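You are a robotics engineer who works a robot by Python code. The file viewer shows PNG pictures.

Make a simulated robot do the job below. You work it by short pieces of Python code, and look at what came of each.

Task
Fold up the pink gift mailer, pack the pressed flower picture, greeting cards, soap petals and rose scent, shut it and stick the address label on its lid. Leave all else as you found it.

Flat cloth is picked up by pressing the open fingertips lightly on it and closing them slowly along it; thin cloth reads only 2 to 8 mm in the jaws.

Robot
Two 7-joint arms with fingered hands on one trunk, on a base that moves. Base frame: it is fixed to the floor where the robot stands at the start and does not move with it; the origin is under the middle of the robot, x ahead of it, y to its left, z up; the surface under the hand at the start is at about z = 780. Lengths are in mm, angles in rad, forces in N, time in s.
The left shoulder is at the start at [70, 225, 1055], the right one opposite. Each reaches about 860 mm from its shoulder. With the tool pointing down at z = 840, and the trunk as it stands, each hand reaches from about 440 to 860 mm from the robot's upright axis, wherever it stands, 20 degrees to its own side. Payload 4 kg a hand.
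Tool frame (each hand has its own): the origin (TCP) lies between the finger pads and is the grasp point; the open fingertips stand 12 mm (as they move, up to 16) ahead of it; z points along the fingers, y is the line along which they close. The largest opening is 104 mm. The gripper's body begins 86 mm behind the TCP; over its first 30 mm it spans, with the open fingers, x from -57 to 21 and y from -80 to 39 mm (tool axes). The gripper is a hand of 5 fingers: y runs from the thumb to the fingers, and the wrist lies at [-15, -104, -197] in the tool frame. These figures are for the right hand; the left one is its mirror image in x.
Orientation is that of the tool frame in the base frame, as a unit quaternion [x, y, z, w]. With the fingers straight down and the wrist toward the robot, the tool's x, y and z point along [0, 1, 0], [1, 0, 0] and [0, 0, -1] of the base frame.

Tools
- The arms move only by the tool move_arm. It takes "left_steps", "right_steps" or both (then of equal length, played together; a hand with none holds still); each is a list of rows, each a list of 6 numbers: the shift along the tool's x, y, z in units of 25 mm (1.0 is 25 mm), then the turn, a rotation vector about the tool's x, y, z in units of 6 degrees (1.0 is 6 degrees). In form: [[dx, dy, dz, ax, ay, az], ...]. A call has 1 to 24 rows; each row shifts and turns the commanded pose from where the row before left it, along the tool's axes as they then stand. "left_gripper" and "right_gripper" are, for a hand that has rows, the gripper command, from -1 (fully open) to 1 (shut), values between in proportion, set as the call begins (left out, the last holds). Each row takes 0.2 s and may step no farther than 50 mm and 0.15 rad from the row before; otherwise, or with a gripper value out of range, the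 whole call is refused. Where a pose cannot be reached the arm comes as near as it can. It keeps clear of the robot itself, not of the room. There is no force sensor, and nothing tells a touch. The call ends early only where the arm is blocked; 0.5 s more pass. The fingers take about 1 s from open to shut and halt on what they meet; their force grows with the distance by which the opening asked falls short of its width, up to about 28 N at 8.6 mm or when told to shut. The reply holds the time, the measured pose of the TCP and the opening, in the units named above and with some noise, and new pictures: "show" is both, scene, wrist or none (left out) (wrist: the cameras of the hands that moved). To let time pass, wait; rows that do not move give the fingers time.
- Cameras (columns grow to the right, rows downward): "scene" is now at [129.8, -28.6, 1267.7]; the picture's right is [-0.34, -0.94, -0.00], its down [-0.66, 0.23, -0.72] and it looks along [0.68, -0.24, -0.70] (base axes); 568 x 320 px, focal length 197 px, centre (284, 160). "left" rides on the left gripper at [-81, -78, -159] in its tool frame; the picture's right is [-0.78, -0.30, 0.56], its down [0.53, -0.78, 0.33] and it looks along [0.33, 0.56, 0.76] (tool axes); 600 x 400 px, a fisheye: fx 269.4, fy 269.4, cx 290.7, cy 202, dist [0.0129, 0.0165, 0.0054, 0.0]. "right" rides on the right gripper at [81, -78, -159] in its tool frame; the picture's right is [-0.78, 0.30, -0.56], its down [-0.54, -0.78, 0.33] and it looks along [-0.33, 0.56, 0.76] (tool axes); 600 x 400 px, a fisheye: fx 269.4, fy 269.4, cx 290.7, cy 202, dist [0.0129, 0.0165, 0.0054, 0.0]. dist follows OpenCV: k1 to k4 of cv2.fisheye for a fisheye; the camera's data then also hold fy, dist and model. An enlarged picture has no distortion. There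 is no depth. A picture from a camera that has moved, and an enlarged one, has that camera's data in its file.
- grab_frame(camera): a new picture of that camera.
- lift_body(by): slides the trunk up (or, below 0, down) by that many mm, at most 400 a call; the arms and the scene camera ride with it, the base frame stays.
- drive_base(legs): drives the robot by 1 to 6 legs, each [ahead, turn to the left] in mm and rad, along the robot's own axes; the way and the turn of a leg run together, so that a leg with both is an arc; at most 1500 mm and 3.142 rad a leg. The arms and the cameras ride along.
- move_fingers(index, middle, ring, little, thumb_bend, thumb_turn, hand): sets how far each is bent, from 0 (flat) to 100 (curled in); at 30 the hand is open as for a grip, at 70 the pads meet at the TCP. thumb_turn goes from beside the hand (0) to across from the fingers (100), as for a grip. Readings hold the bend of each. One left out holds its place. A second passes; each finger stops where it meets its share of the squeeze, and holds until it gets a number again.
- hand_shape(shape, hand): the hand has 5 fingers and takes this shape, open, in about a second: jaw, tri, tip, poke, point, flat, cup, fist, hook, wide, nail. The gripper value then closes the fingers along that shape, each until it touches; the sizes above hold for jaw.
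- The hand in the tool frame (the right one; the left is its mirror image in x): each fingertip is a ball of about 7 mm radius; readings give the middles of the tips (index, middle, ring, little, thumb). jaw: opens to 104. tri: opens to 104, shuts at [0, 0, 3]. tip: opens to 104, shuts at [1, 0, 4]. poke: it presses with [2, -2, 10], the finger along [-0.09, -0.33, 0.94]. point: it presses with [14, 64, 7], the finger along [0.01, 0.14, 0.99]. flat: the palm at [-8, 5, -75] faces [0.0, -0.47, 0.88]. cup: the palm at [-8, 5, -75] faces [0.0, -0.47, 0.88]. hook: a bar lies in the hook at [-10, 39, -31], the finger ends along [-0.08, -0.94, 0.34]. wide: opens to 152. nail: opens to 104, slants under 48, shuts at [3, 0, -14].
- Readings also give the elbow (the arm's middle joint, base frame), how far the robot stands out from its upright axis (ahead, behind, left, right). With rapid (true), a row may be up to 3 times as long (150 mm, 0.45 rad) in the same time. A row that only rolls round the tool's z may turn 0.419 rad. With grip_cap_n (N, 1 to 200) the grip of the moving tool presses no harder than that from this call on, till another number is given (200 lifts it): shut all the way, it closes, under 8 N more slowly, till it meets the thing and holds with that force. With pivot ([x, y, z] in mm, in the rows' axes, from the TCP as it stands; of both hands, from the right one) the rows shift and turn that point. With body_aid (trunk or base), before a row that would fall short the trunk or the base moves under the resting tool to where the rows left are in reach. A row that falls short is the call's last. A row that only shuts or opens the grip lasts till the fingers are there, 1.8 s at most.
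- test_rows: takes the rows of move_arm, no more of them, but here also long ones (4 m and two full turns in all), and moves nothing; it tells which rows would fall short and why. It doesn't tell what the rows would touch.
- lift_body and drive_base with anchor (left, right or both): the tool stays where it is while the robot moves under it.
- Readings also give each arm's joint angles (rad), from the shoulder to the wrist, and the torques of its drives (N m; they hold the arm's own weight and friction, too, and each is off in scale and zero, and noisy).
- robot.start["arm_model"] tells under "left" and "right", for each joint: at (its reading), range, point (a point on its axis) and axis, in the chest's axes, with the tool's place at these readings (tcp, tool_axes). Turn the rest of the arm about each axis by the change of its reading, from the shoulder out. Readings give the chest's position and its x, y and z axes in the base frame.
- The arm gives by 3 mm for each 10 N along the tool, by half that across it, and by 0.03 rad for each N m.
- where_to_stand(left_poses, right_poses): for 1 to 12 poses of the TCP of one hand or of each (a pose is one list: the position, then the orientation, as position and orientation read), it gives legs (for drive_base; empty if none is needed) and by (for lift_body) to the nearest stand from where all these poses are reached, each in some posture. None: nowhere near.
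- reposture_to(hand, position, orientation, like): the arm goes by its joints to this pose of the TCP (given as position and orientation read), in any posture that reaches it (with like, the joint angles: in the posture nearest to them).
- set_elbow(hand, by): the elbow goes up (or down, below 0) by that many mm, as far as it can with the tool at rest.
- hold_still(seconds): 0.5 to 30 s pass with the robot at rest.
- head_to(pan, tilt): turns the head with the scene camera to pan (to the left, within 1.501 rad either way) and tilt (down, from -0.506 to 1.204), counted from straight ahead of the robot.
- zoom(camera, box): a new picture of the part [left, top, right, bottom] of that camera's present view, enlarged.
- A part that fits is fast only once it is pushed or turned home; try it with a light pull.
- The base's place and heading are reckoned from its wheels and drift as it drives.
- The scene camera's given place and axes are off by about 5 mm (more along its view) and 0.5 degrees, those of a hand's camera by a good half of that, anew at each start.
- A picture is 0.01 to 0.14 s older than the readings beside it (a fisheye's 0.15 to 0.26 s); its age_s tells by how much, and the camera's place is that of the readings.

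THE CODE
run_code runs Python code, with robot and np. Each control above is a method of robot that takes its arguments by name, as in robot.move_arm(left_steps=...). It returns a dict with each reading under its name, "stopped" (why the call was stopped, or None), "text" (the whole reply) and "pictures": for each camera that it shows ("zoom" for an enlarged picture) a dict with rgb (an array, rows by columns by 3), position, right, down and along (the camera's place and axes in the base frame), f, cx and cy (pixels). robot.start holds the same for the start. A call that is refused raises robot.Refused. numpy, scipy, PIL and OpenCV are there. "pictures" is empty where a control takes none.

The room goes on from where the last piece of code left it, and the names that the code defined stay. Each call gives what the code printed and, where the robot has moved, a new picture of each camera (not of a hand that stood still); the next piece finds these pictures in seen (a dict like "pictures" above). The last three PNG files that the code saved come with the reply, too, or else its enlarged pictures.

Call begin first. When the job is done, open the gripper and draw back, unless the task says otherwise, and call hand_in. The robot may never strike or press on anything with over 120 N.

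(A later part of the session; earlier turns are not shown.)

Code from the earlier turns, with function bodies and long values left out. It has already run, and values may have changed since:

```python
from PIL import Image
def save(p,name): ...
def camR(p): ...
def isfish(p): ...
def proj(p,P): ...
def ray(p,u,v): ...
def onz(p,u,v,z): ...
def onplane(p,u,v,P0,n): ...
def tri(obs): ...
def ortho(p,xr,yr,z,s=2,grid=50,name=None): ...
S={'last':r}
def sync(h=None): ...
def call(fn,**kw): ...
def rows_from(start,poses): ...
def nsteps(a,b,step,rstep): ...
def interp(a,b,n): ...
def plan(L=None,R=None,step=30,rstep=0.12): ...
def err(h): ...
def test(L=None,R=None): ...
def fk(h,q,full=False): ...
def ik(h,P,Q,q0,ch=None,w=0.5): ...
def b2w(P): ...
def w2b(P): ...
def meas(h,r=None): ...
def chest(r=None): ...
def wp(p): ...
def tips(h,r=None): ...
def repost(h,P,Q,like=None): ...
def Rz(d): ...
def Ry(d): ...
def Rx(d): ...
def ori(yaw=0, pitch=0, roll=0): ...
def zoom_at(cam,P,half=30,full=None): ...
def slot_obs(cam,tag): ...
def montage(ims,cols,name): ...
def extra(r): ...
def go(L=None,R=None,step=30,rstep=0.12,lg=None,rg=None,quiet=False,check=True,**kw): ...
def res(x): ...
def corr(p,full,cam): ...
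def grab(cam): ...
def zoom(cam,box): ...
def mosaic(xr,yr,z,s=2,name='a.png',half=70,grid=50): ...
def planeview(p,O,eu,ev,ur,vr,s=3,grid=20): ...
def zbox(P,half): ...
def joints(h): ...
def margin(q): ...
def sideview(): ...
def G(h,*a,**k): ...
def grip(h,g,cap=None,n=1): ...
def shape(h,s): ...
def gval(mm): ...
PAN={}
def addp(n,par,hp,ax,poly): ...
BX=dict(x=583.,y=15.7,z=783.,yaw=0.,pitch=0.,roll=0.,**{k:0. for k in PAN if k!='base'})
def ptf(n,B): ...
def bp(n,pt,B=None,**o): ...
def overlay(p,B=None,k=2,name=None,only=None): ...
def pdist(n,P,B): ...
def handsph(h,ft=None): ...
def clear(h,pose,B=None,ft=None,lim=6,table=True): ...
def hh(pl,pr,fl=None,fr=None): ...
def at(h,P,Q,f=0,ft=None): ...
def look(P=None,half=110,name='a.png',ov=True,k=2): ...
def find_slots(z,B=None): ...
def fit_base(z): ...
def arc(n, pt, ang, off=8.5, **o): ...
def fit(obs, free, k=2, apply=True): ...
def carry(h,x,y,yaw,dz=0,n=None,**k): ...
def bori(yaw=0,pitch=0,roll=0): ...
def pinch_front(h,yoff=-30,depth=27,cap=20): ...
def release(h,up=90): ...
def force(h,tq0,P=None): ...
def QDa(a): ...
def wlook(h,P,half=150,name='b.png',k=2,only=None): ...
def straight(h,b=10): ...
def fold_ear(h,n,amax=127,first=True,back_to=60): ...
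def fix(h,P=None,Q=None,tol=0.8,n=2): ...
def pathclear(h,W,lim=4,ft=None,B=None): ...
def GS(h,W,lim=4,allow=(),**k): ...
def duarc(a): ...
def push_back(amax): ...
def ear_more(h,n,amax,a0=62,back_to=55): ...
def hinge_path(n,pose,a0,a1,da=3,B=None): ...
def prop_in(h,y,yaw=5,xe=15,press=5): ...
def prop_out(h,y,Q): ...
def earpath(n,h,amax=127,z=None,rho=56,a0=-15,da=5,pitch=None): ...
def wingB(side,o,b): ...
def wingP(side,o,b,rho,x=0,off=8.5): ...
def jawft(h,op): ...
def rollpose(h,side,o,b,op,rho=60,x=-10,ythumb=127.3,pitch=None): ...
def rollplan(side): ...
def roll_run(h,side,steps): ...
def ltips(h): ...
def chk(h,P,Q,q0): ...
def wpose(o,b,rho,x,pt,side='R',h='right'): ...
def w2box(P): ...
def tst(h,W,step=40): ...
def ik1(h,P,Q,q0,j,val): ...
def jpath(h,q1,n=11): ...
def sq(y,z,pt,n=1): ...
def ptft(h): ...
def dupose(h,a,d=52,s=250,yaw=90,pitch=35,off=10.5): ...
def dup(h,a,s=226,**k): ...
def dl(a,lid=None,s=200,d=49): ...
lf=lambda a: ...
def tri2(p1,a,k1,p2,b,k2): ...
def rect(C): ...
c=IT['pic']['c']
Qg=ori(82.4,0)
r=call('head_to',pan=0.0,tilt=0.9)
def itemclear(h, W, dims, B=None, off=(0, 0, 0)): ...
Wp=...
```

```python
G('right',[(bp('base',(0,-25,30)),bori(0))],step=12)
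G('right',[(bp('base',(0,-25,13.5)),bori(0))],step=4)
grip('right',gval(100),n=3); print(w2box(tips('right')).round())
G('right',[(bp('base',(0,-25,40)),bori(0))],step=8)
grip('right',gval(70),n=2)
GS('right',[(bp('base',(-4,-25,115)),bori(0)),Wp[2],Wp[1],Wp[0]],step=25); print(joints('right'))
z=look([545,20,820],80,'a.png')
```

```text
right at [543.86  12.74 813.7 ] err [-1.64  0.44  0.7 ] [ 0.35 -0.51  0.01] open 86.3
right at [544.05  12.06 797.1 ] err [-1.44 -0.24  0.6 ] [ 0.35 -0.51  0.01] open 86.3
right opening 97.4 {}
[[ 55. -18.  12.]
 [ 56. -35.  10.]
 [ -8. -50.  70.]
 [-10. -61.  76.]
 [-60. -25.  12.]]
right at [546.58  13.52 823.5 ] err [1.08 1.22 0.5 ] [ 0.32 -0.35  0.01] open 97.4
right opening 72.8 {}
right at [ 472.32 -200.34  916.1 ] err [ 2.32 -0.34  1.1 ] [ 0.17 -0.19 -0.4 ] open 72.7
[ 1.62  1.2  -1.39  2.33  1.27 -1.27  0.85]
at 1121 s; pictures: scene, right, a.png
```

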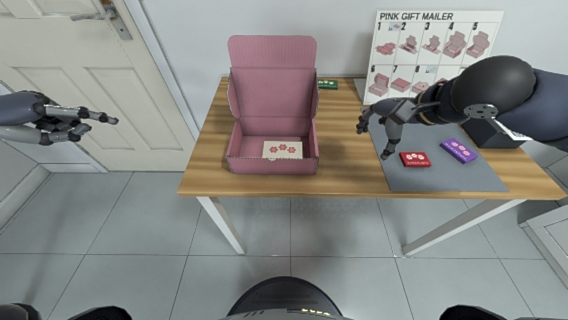

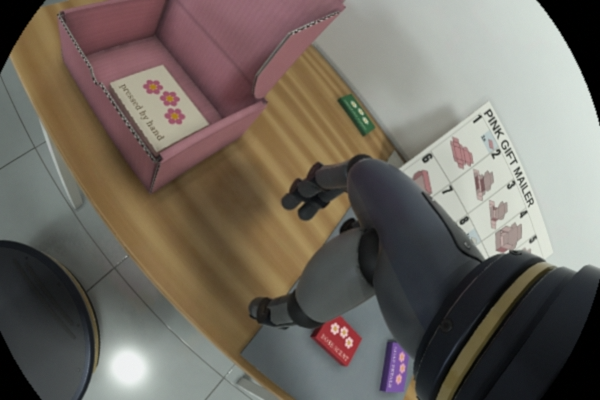

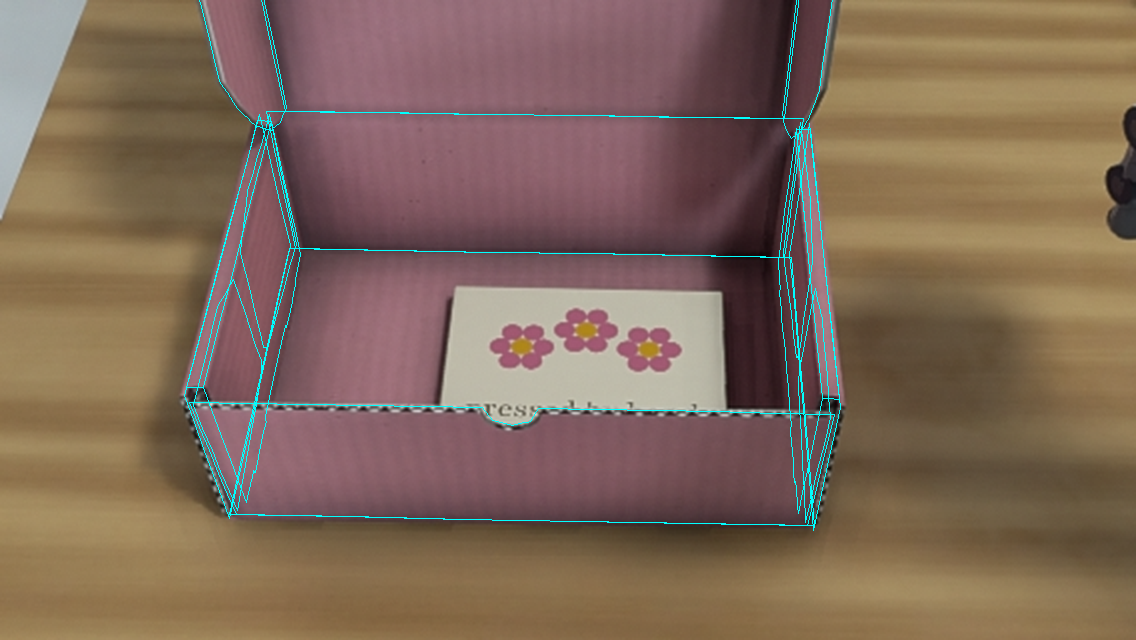

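```python
G('right',[(np.array([470,-330,960.]),ori(0,5)),(np.array([440,-460,990.]),ori(-22,5))]); print(joints('right'))
r=call('drive_base',legs=[[105,0],[0,0.42]]); sync(); print(b2w([*r['robot x, y, heading'][:2],0]),r['robot x, y, heading'],meas('right')[0],joints('right'))
r=call('head_to',pan=-0.6,tilt=0.75)
zs=look([930,-165,790],45,'a.png',ov=False)
```

```text
right at [ 436.69 -462.22  987.8 ] err [-3.31 -2.22 -2.2 ] [ 0.27 -0.34 -0.19] open 72.7
[ 1.67  1.75 -1.19  2.2   1.3  -1.46  0.81]
[125.96   6.09   0.  ] [319.7, 376.0, 0.001] [ 690.8  -258.95  988.1 ] [ 1.67  1.75 -1.19  2.19  1.3  -1.46  0.81]
at 1127 s; pictures: scene, right, left, a.png
```

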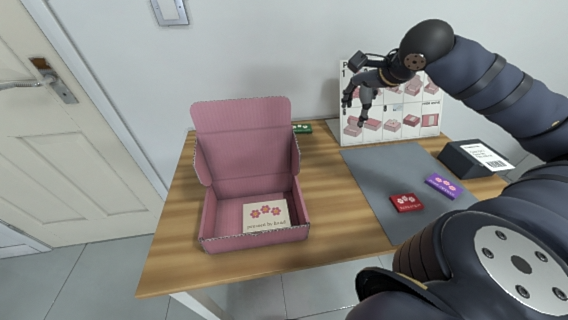

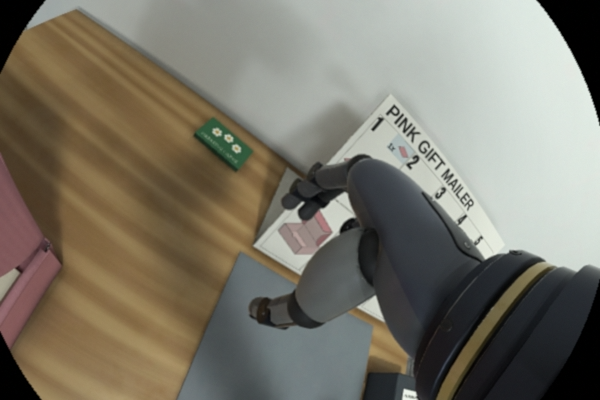

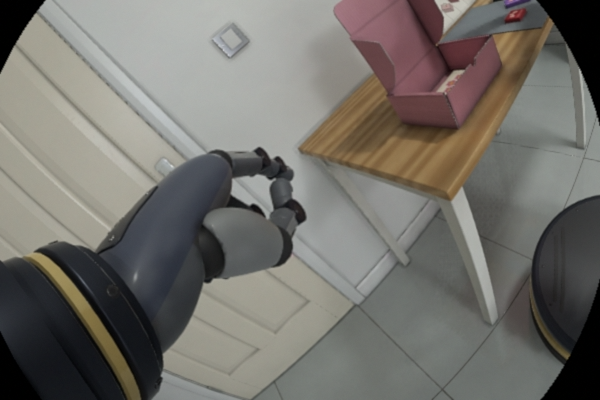

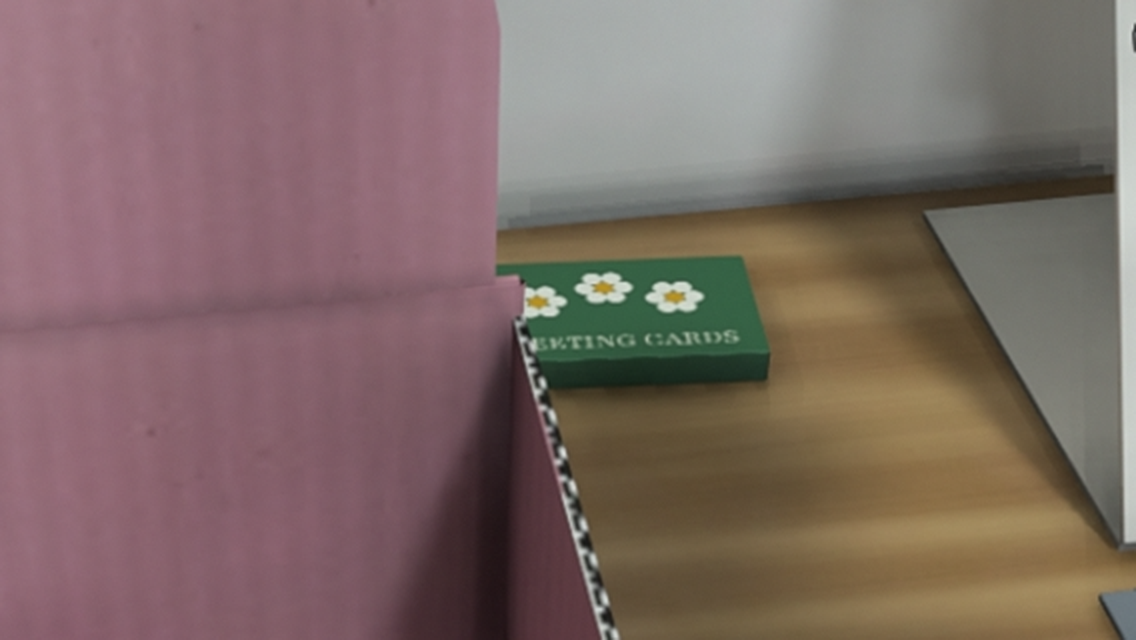

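```python
def wz(h,P,half,name):
    f=grab(h); u,v=proj(f,P); u=np.clip(u,half,600-half); v=np.clip(v,half,400-half)
    z=zoom(h,[u-half,v-half,u+half,v+half]); Image.fromarray(z['rgb']).resize((1200,1200),Image.LANCZOS).save(name); return z
z1=wz('right',[935,-165,790],60,'a.png')
Wc=[(np.array([760,-230,930.]),ori(0,5)),(np.array([850,-200,870.]),ori(0,0))]
print(pathclear('right',Wc,lim=40)); tst('right',Wc+[(np.array([935,-165,796.]),ori(0,0))])
G('right',Wc,step=25); fix('right'); print(joints('right'),b2w(S['last']['right_elbow']))
z2=wz('right',[935,-165,790],90,'b.png')
```

```text
{}
9 every row is in reach
right fingertips at the last pose, as now bent (base frame): [[1031.0, -119.0, 791.0], [1024.0, -135.0, 791.0], [972.0, -129.0, 850.0], [966.0, -138.0, 857.0], [949.0, -91.0, 792.0]]
right at [ 849.25 -197.84  867.9 ] err [-0.75  2.16 -2.1 ] [-0.1   0.06 -0.18] open 72.7
[ 1.44  1.3  -1.37  1.66  1.07 -1.19  0.84] [ 511.7  -416.57 1045.5 ]
at 1131 s; pictures: scene, right, a.png, b.png
```

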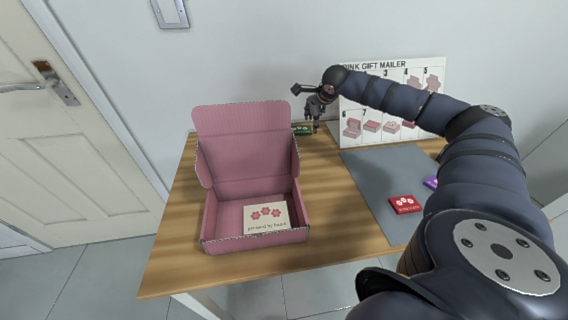

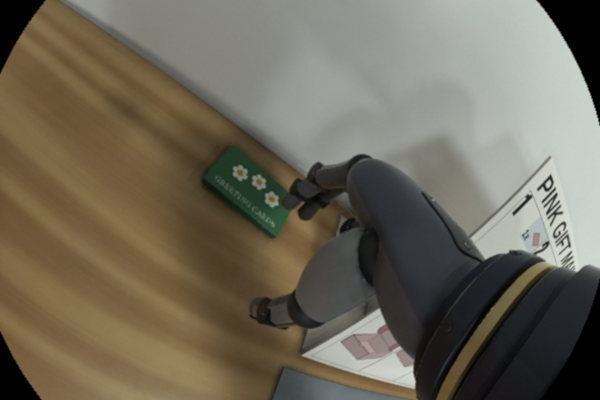

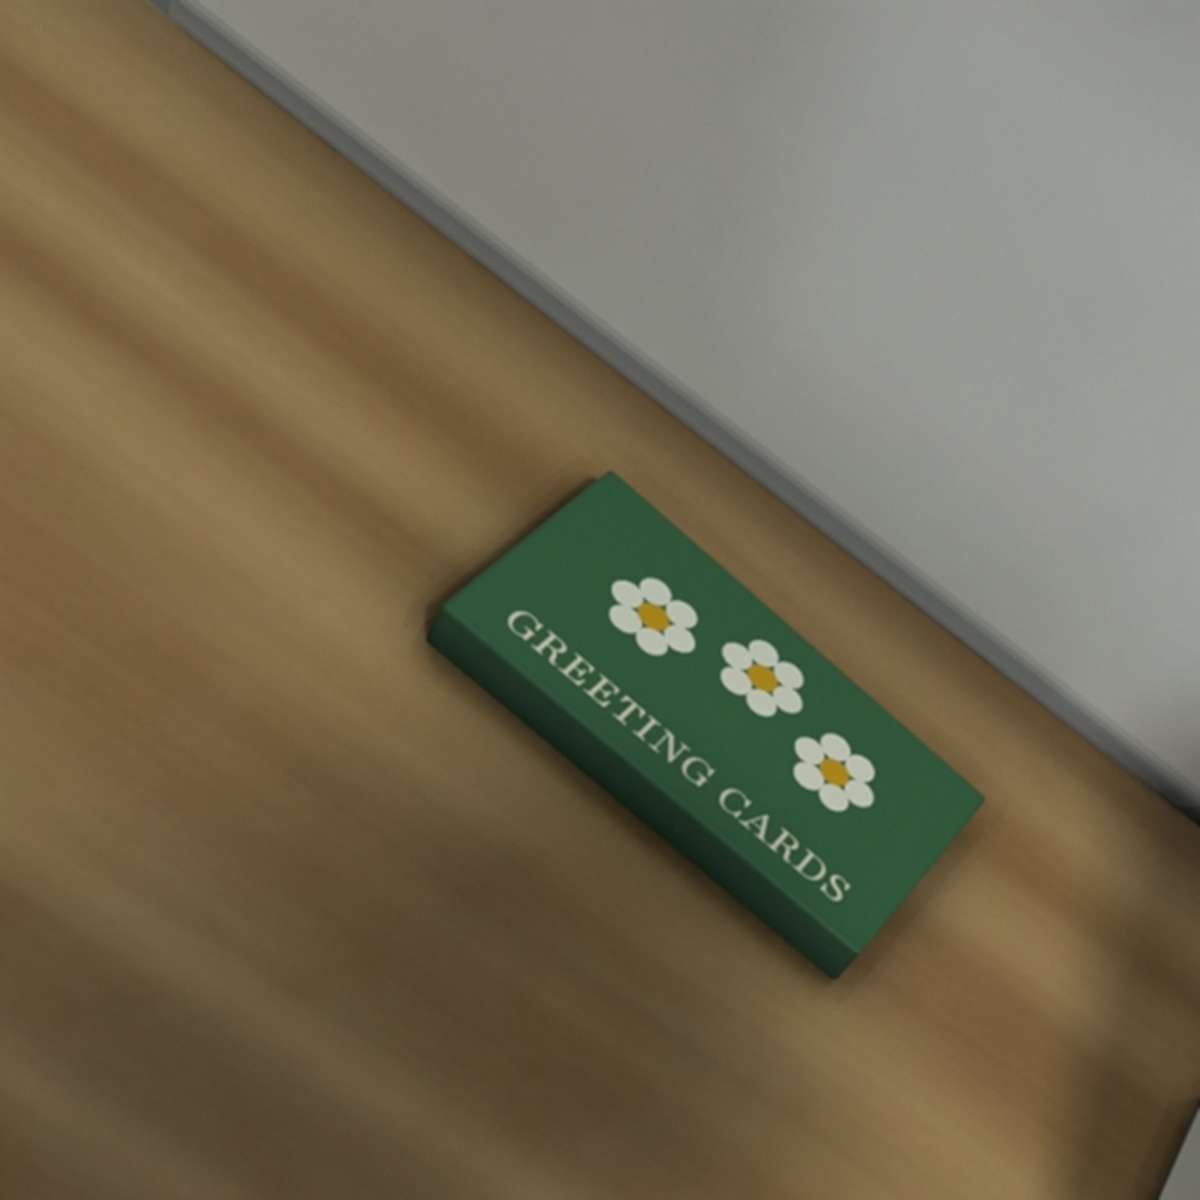

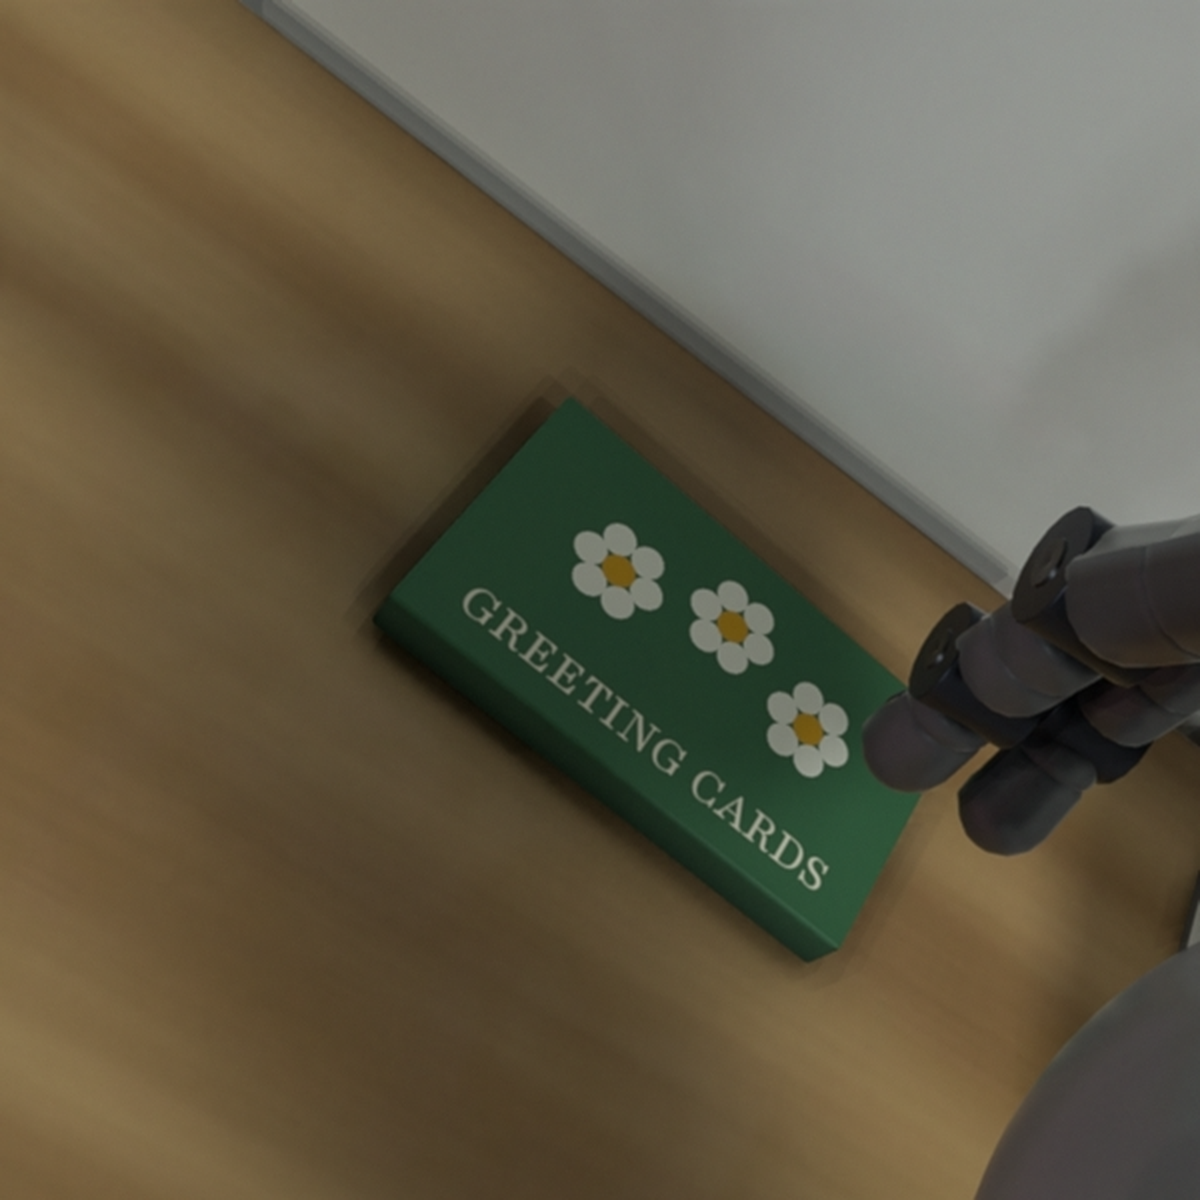

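```python
k2=1200/z2['rgb'].shape[1]; k1=1200/z1['rgb'].shape[1]
def oz(p,uv,k,z): return onz(p,uv[0]/k-.5,uv[1]/k-.5,z)
for a,b in (((610,469),(572,396)),((444,607),(391,596)),((860,953),(838,950)),((426,636),(373,621)),((835,981),(808,964)),((169,13),(264,18))):
    print(tri2(z1,a,k1,z2,b,k2))
print('bottom',oz(z2,(373,621),k2,781.5),oz(z2,(808,964),k2,781.5))
for zt in (795,796.5): 
    print(zt,[oz(z2,b,k2,zt).round(1) for b in ((572,396),(391,596),(838,950))],oz(z1,(985,798),k1,zt).round(1))
print('edge',oz(z2,(264,18),k2,781.5),oz(z2,(990,590),k2,781.5))
f=grab('right'); Image.fromarray(f['rgb']).resize((1200,800),Image.LANCZOS).save('a.png')
```

```text
(array([ 968.69, -132.24,  790.64]), [1.2, 1.2])
(array([ 910.92, -125.97,  791.03]), [1.5, 1.5])
(array([ 901.06, -225.16,  789.61]), [1.6, 1.6])
(array([ 909.36, -125.92,  783.2 ]), [1.3, 1.3])
(array([ 900.97, -225.25,  778.36]), [1.5, 1.5])
(array([877.54, -77.29, 906.  ]), [10.8, 10.8])
bottom [ 909.49 -124.84  781.5 ] [ 898.14 -222.67  781.5 ]
795 [array([ 964. , -131.1,  795. ]), array([ 907.7, -124.6,  795. ]), array([ 896.8, -221.4,  795. ])] [ 954.3 -231.7  795. ]
796.5 [array([ 962.8, -131. ,  796.5]), array([ 906.8, -124.6,  796.5]), array([ 896. , -220.7,  796.5])] [ 952.8 -231.5  796.5]
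edge [1004.96  -48.37  781.5 ] [1001.02 -229.79  781.5 ]
at 1131 s; pictures: a.png
```

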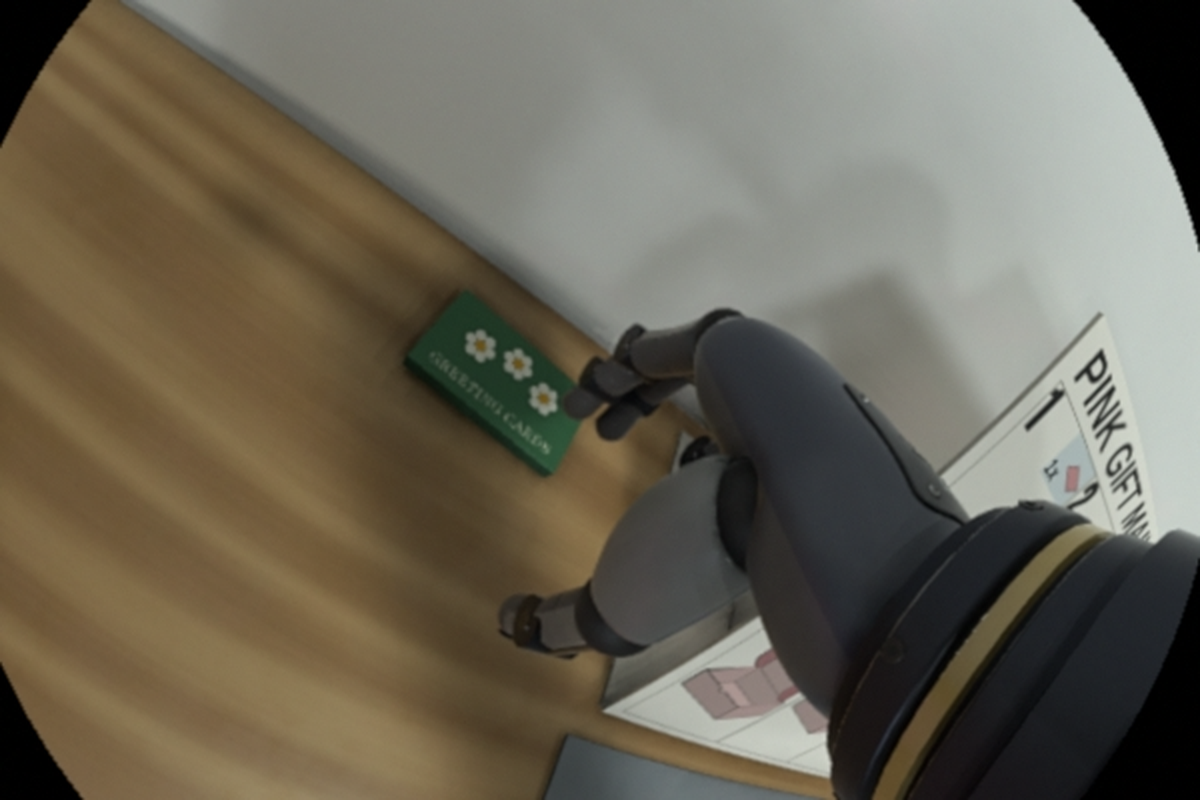

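```python
c=np.array([931.5,-177]); Qg=ori(-6.6,0)
G('right',[(np.array([c[0]-8,c[1],850.]),Qg),(np.array([c[0],c[1],815.]),Qg)],g=gval(76),step=15); fix('right')
G('right',[(np.array([c[0],c[1],801.]),Qg)],step=6); fix('right')
z2=wz('right',[931,-177,790],90,'a.png')
print(tips('right').round(1))
```

```text
right at [ 929.2  -175.29  817.6 ] err [-2.3   1.71  2.6 ] [0.04 0.25 0.15] open 78.2
right at [ 934.75 -176.42  800.3 ] err [ 3.25  0.58 -0.7 ] [ 0.04  0.25 -0.26] open 78.2
[[ 977.8 -177.2  797.1]
 [ 976.5 -194.7  797. ]
 [ 922.2 -203.3  856. ]
 [ 919.8 -214.2  862.7]
 [ 885.8 -174.8  798.4]]
at 1137 s; pictures: scene, right, a.png
```

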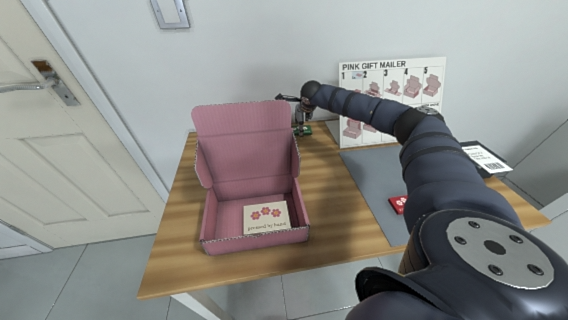

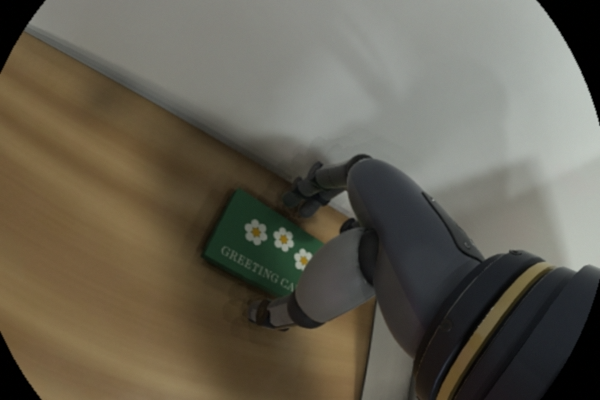

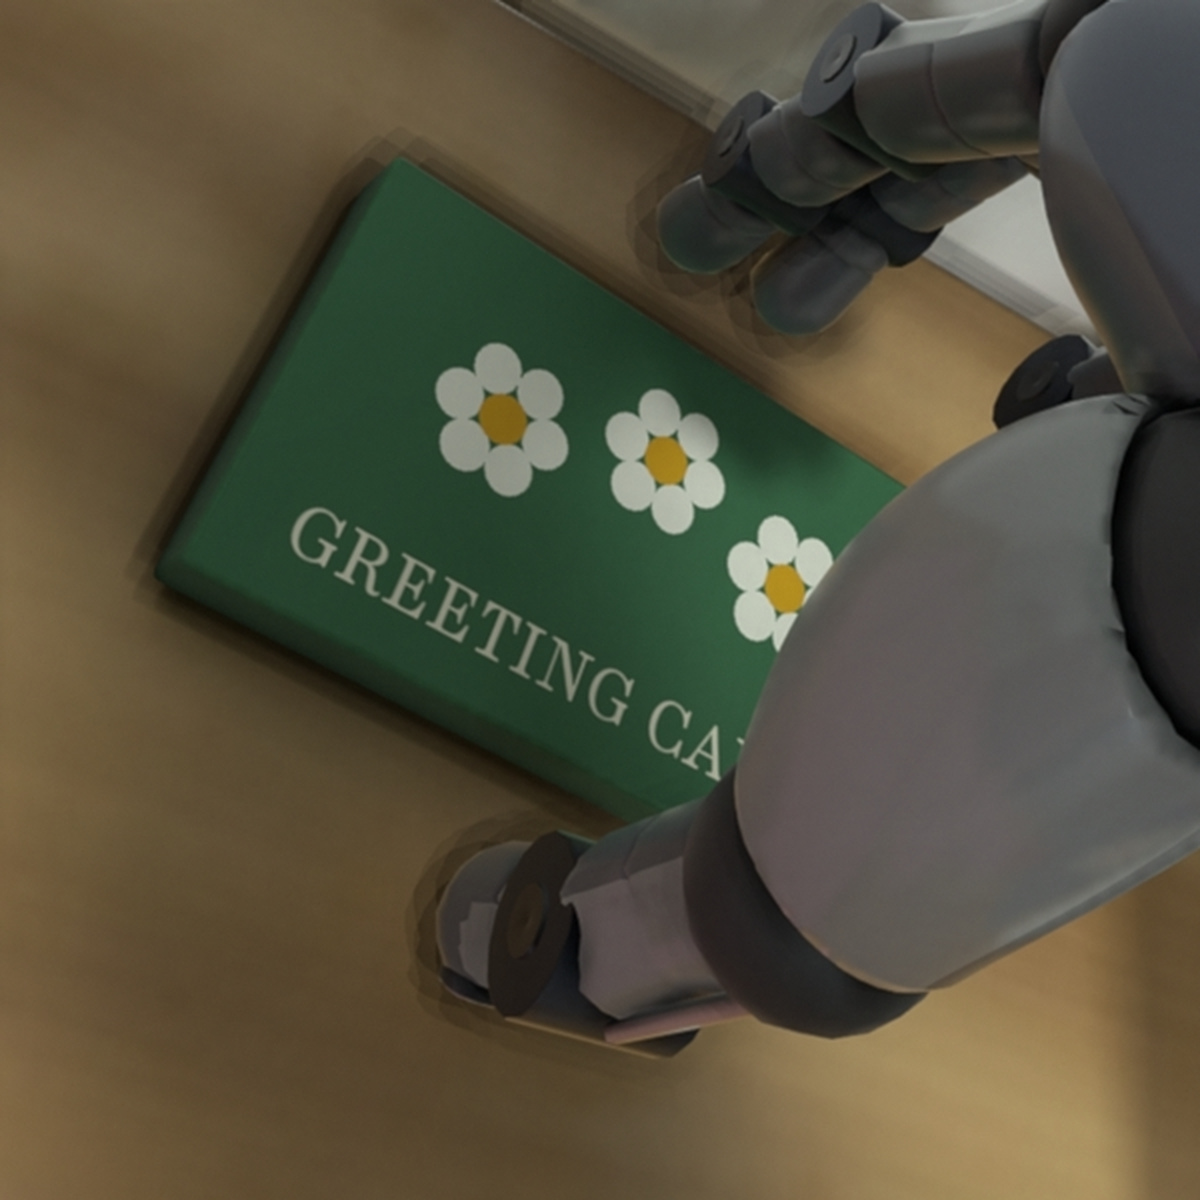

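```python
k2=1200/z2['rgb'].shape[1]
A=oz(z2,(400,158),k2,793.5); B_=oz(z2,(167,563),k2,793.5); print(A,B_,np.linalg.norm(A-B_),oz(z2,(156,574),k2,781.5))
cc=(A+B_)[:2]/2+Rz(-6.6).apply([0,-49.2,0])[:2]; print(cc)
if np.linalg.norm(cc-c)<5: c=cc
G('right',[(np.array([c[0],c[1],794.]),Qg)],step=4); fix('right')
grip('right',1,cap=10,n=5); print(tips('right').round(1))
G('right',[(np.array([c[0]-3,c[1],825.]),Qg)],step=6)
z2=wz('right',[931,-177,820],90,'a.png')
```

```text
[ 964.65 -132.02  793.5 ] [ 907.9  -124.13  793.5 ] 57.29214264291649 [ 909.47 -125.95  781.5 ]
[ 930.62 -176.95]
right at [ 931.15 -177.92  794.4 ] err [ 0.53 -0.97  0.4 ] [-0.02  0.16 -0.26] open 78.2
right opening 51.8 {}
[[ 962.1 -172.1  787.3]
 [ 960.8 -189.6  788.4]
 [ 920.2 -201.6  853.6]
 [ 917.8 -213.3  860. ]
 [ 894.2 -173.5  788.3]]
right at [ 929.01 -177.56  823.8 ] err [ 1.39 -0.61 -1.2 ] [ 0.12 -0.23  0.25] open 51.7
at 1143 s; pictures: scene, right, a.png
```

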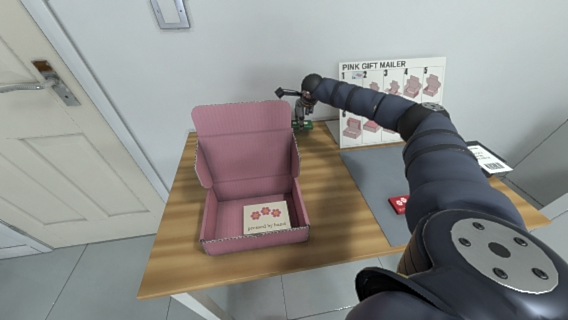

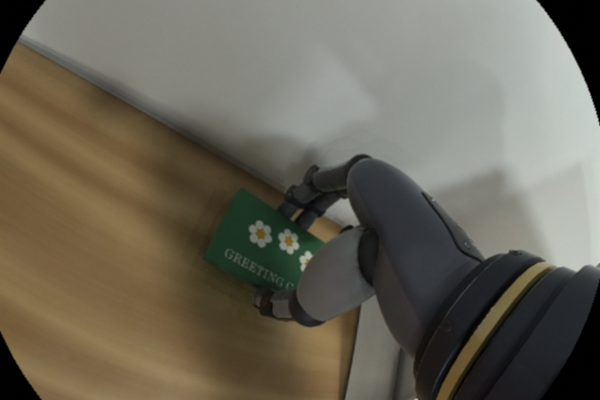

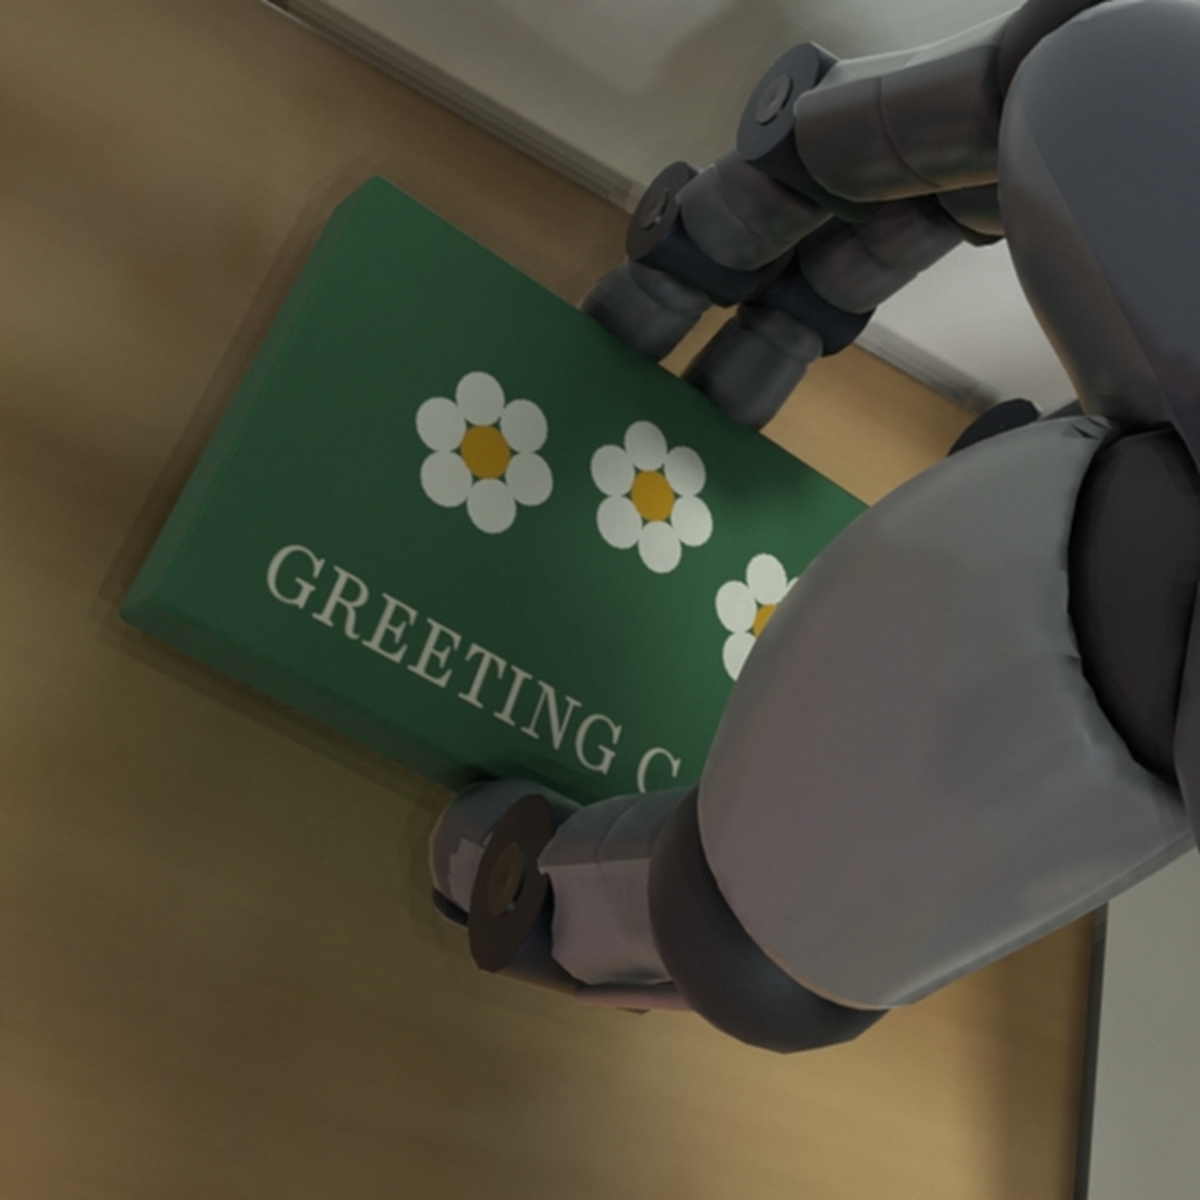

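```python
Wb=[(np.array([850,-200,880.]),ori(0,0)),(np.array([760,-235,915.]),ori(5,0)),(np.array([690,-250,930.]),ori(15,0))]
print(pathclear('right',Wb,lim=30))
G('right',Wb,step=18,rstep=0.07); print(joints('right'))
r=call('drive_base',legs=[[0,-0.42],[-105,0]]); sync(); print(b2w([*r['robot x, y, heading'][:2],0]),r['robot x, y, heading'],meas('right')[0],joints('right'),r['right_opening'])
r=call('head_to',pan=0.0,tilt=0.9)
z=look([560,40,860],110,'a.png')
```

```text
{}
right at [ 691.37 -252.13  927.8 ] err [ 1.37 -2.13 -2.2 ] [ 0.1   0.21 -0.11] open 51.7
[ 1.49  1.8  -1.25  2.15  1.4  -1.21  0.56]
[22.83 -1.09  0.  ] [222.6, 411.5, -0.398] [ 441.95 -451.66  928.5 ] [ 1.48  1.8  -1.23  2.15  1.4  -1.22  0.56] 51.7
at 1151 s; pictures: scene, right, left, a.png
```

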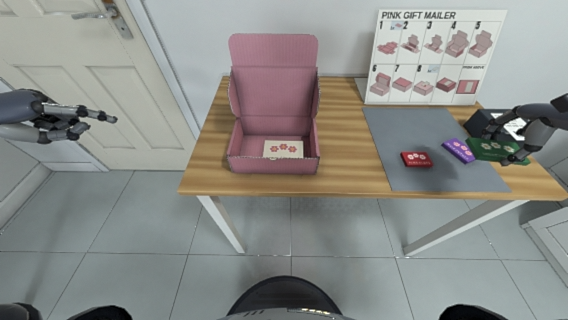

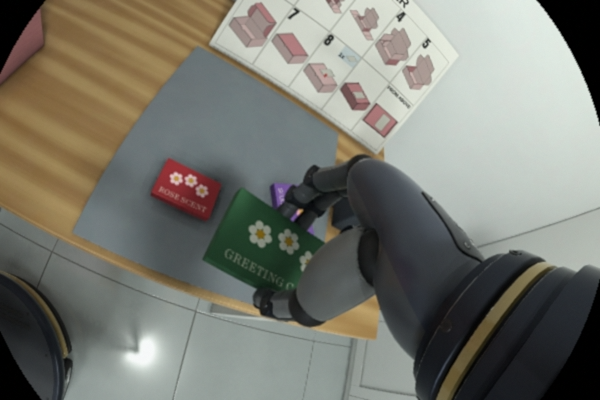

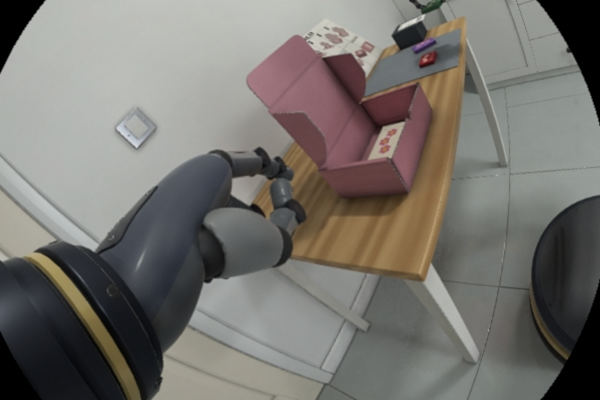

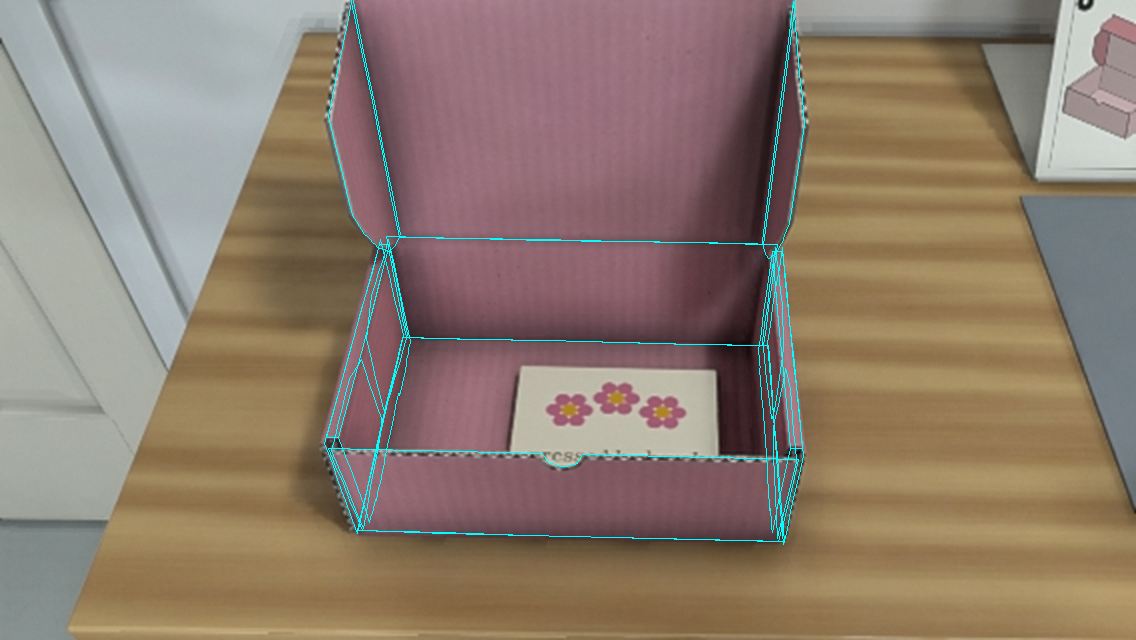

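```python
def into(y,z,x=0,op=76,yaw=0):
    Wp=[(np.array([470,-200,915.]),ori(20)),(np.array([465,-80,910.]),ori(8)),(bp('base',(-78,min(y,10),125)),bori(yaw)),(bp('base',(x,y,105)),bori(yaw))]
    GS('right',Wp,step=18,rstep=0.08); fix('right'); print(joints('right'))
    GS('right',[(bp('base',(x,y,z+14)),bori(yaw))],step=12); fix('right')
    G('right',[(bp('base',(x,y,z)),bori(yaw))],step=4)
    zr=wz('right',bp('base',(x,y,z-5)),130,'b.png')
    o=S['last']['right_opening']; grip('right',gval(o+10),n=2); grip('right',gval(op),n=2)
    G('right',[(bp('base',(x,y,z+25)),bori(yaw))],step=8)
    GS('right',[(bp('base',(x-4,y,118)),bori(yaw)),Wp[2],Wp[1],Wp[0]],step=25); print(joints('right'))
G('right',[(np.array([480,-330,920.]),ori(15))],step=20,rstep=0.08); print(joints('right'))
into(-25,26)
z=look([545,20,820],80,'a.png',ov=False)
```

```text
right at [ 484.38 -331.85  922.2 ] err [ 4.38 -1.85  2.2 ] [0.2  0.16 0.05] open 51.7
[ 1.42  1.52 -1.18  2.18  1.44 -1.18  0.45]
right at [546.62  10.47 890.4 ] err [ 1.13 -1.83  2.4 ] [ 0.1  -0.06  0.11] open 50.7
[ 1.63  0.35 -1.54  1.89  1.   -1.6   1.55]
right at [544.65  12.44 822.7 ] err [-0.84  0.14 -0.3 ] [-0.22  0.28 -0.15] open 50.7
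right at [546.71  11.5  809.2 ] err [ 1.22 -0.8   0.2 ] [ 0.35 -0.09 -0.05] open 50.7
right opening 62.1 {}
right opening 77.7 {}
right at [547.84  12.66 833.  ] err [ 2.34  0.36 -1.  ] [ 0.29 -0.19 -0.05] open 77.7
right at [ 472.61 -203.93  915.  ] err [ 2.61 -3.93  0.  ] [ 0.44 -0.43  0.17] open 77.8
[ 1.6   1.23 -1.4   2.34  1.24 -1.24  0.84]
at 1172 s; pictures: scene, right, b.png, a.png
```

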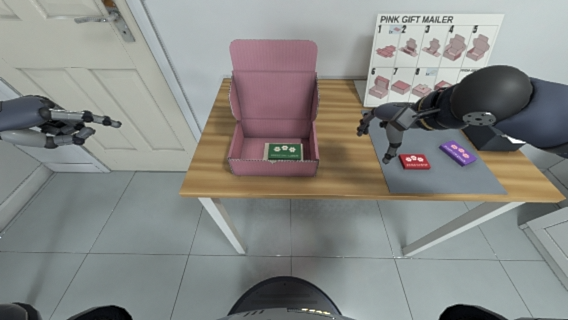

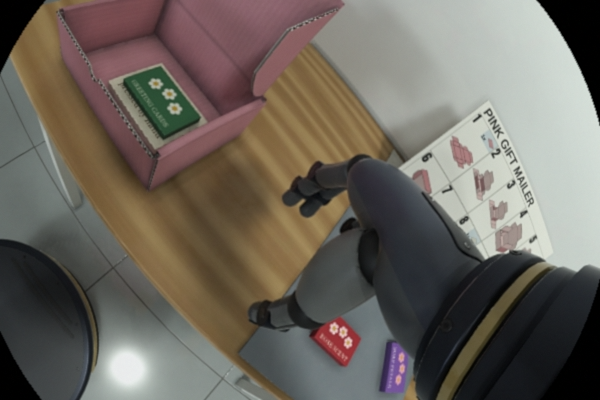

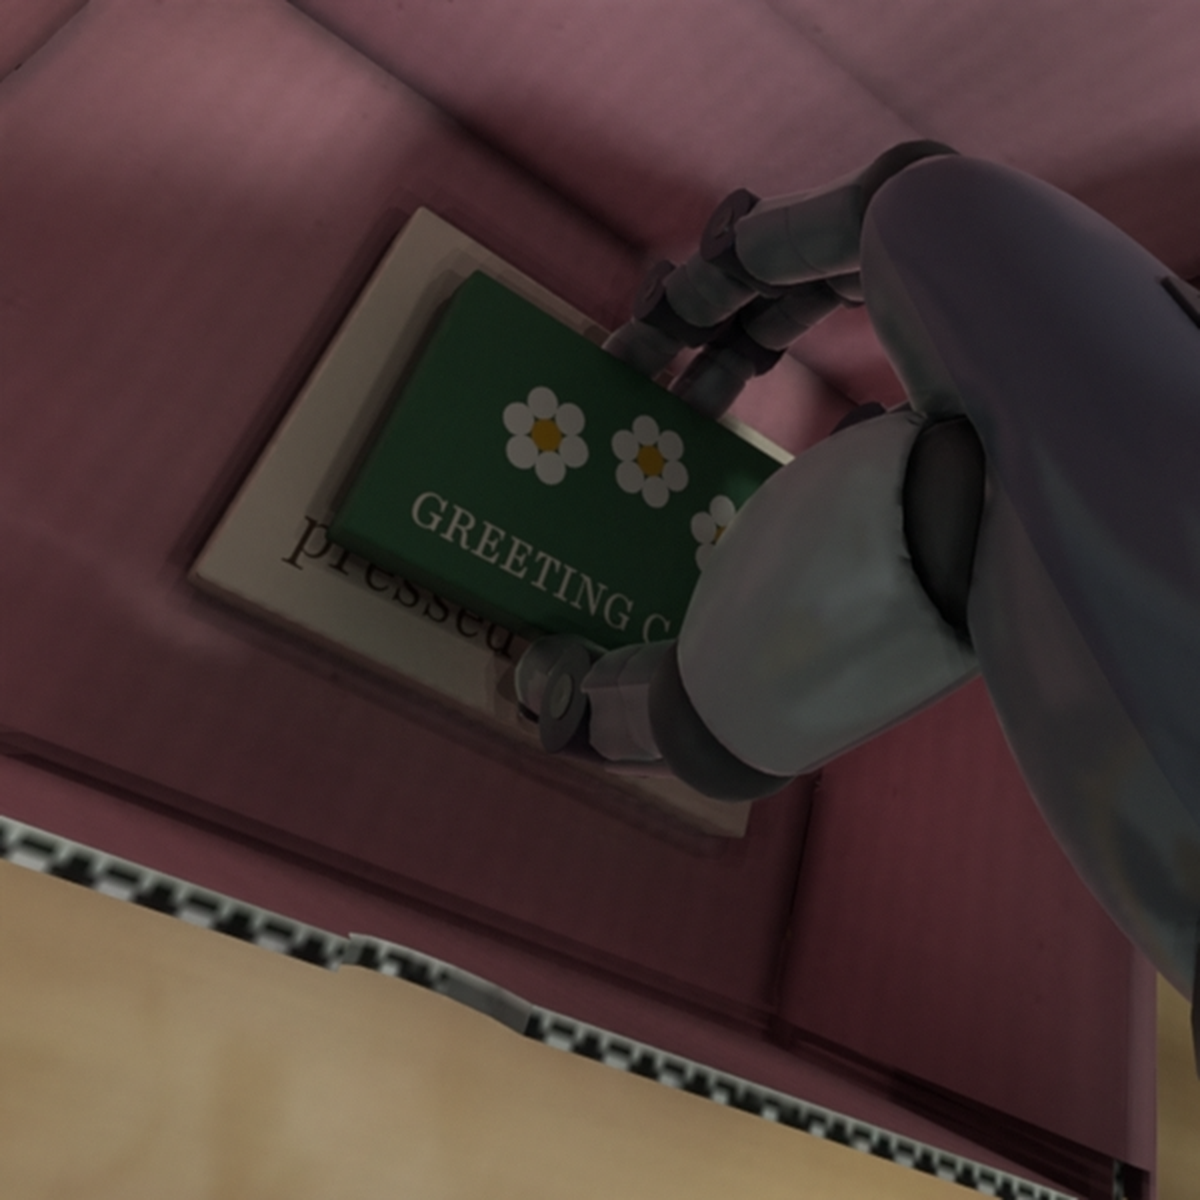

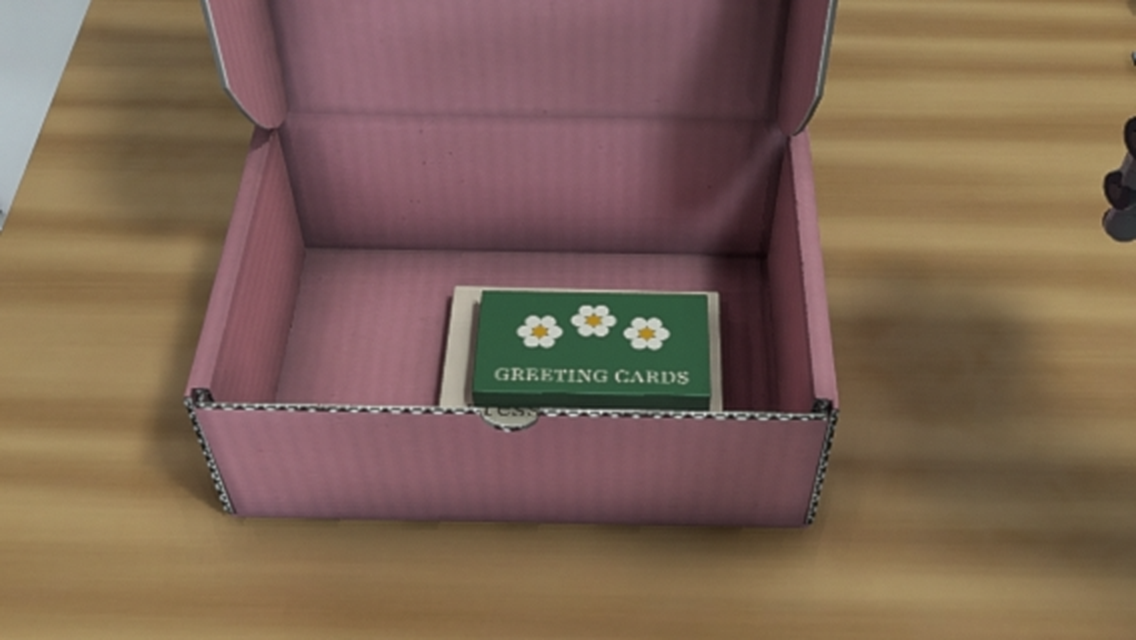

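```python
G('right',[(np.array([480,-330,940.]),ori(10,5)),(np.array([470,-560,960.]),ori(-10,10))],step=30); fix('right'); print(joints('right'))
z1=wz('right',[640,-640,840],100,'b.png')
r=call('head_to',pan=-0.7,tilt=0.7)
G('right',[(np.array([440,-330,940.]),ori(-20,5))],step=30); fix('right'); print(joints('right'))
zs=look([610,-640,840],55,'a.png',ov=False)
```

```text
right at [ 471.99 -565.06  953.9 ] err [ 1.99 -5.06 -6.1 ] [ 0.45 -0.52  0.43] open 77.8
LARGE ERROR right [ 1.99 -5.06 -6.1 ]
Traceback (most recent call last):
  File "code163", line 1, in <module>
    G('right',[(np.array([480,-330,940.]),ori(10,5)),(np.array([470,-560,960.]),ori(-10,10))],step=30); fix('right'); print(joints('right'))
                                                                                                        ~~~^^^^^^^^^
  File "code59", line 6, in fix
    if np.linalg.norm(p-P)>7.5: print('LARGE ERROR',h,p-P); raise RuntimeError('contact?')
                                                            ^^^^^^^^^^^^^^^^^^^^^^^^^^^^^^
RuntimeError: contact?
at 1175 s; pictures: scene, right
```

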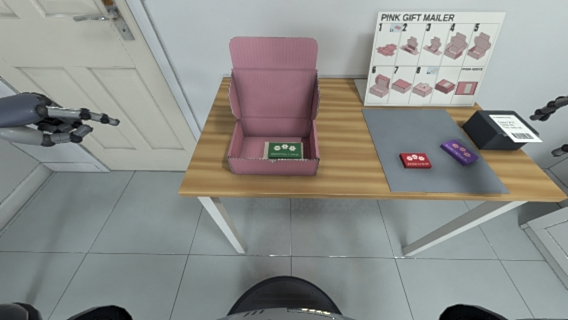

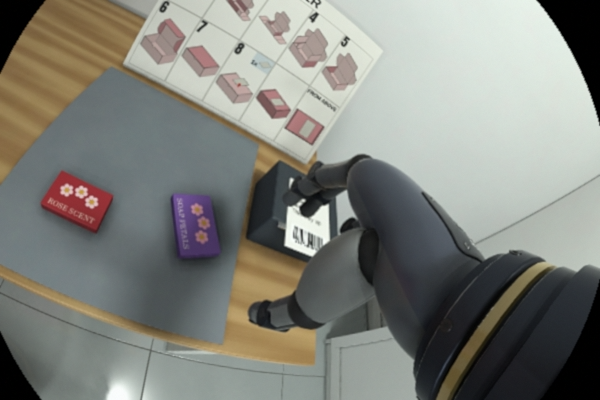

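```python
call('hold_still',seconds=0.5); print(err('right'))
G('right',[(np.array([440,-690,940.]),ori(-15,15))],step=25); call('hold_still',seconds=0.5); print(joints('right'),err('right'))
z1=wz('right',[620,-660,850],80,'b.png')
r=call('head_to',pan=-0.7,tilt=0.65)
zs=look([610,-640,840],48,'a.png',ov=False)
```

```text
(array([ 2.  , -4.84, -6.1 ]), array([ 0.38, -0.61,  0.42]))
right at [ 440.6  -693.19  935.7 ] err [ 0.6  -3.19 -4.3 ] [ 0.15 -0.31  0.1 ] open 77.8
[ 1.58  1.93 -1.44  1.55  1.68 -0.81 -0.14] (array([ 0.38, -3.18, -4.5 ]), array([ 0.07, -0.23,  0.09]))
at 1179 s; pictures: scene, right, b.png, a.png
```

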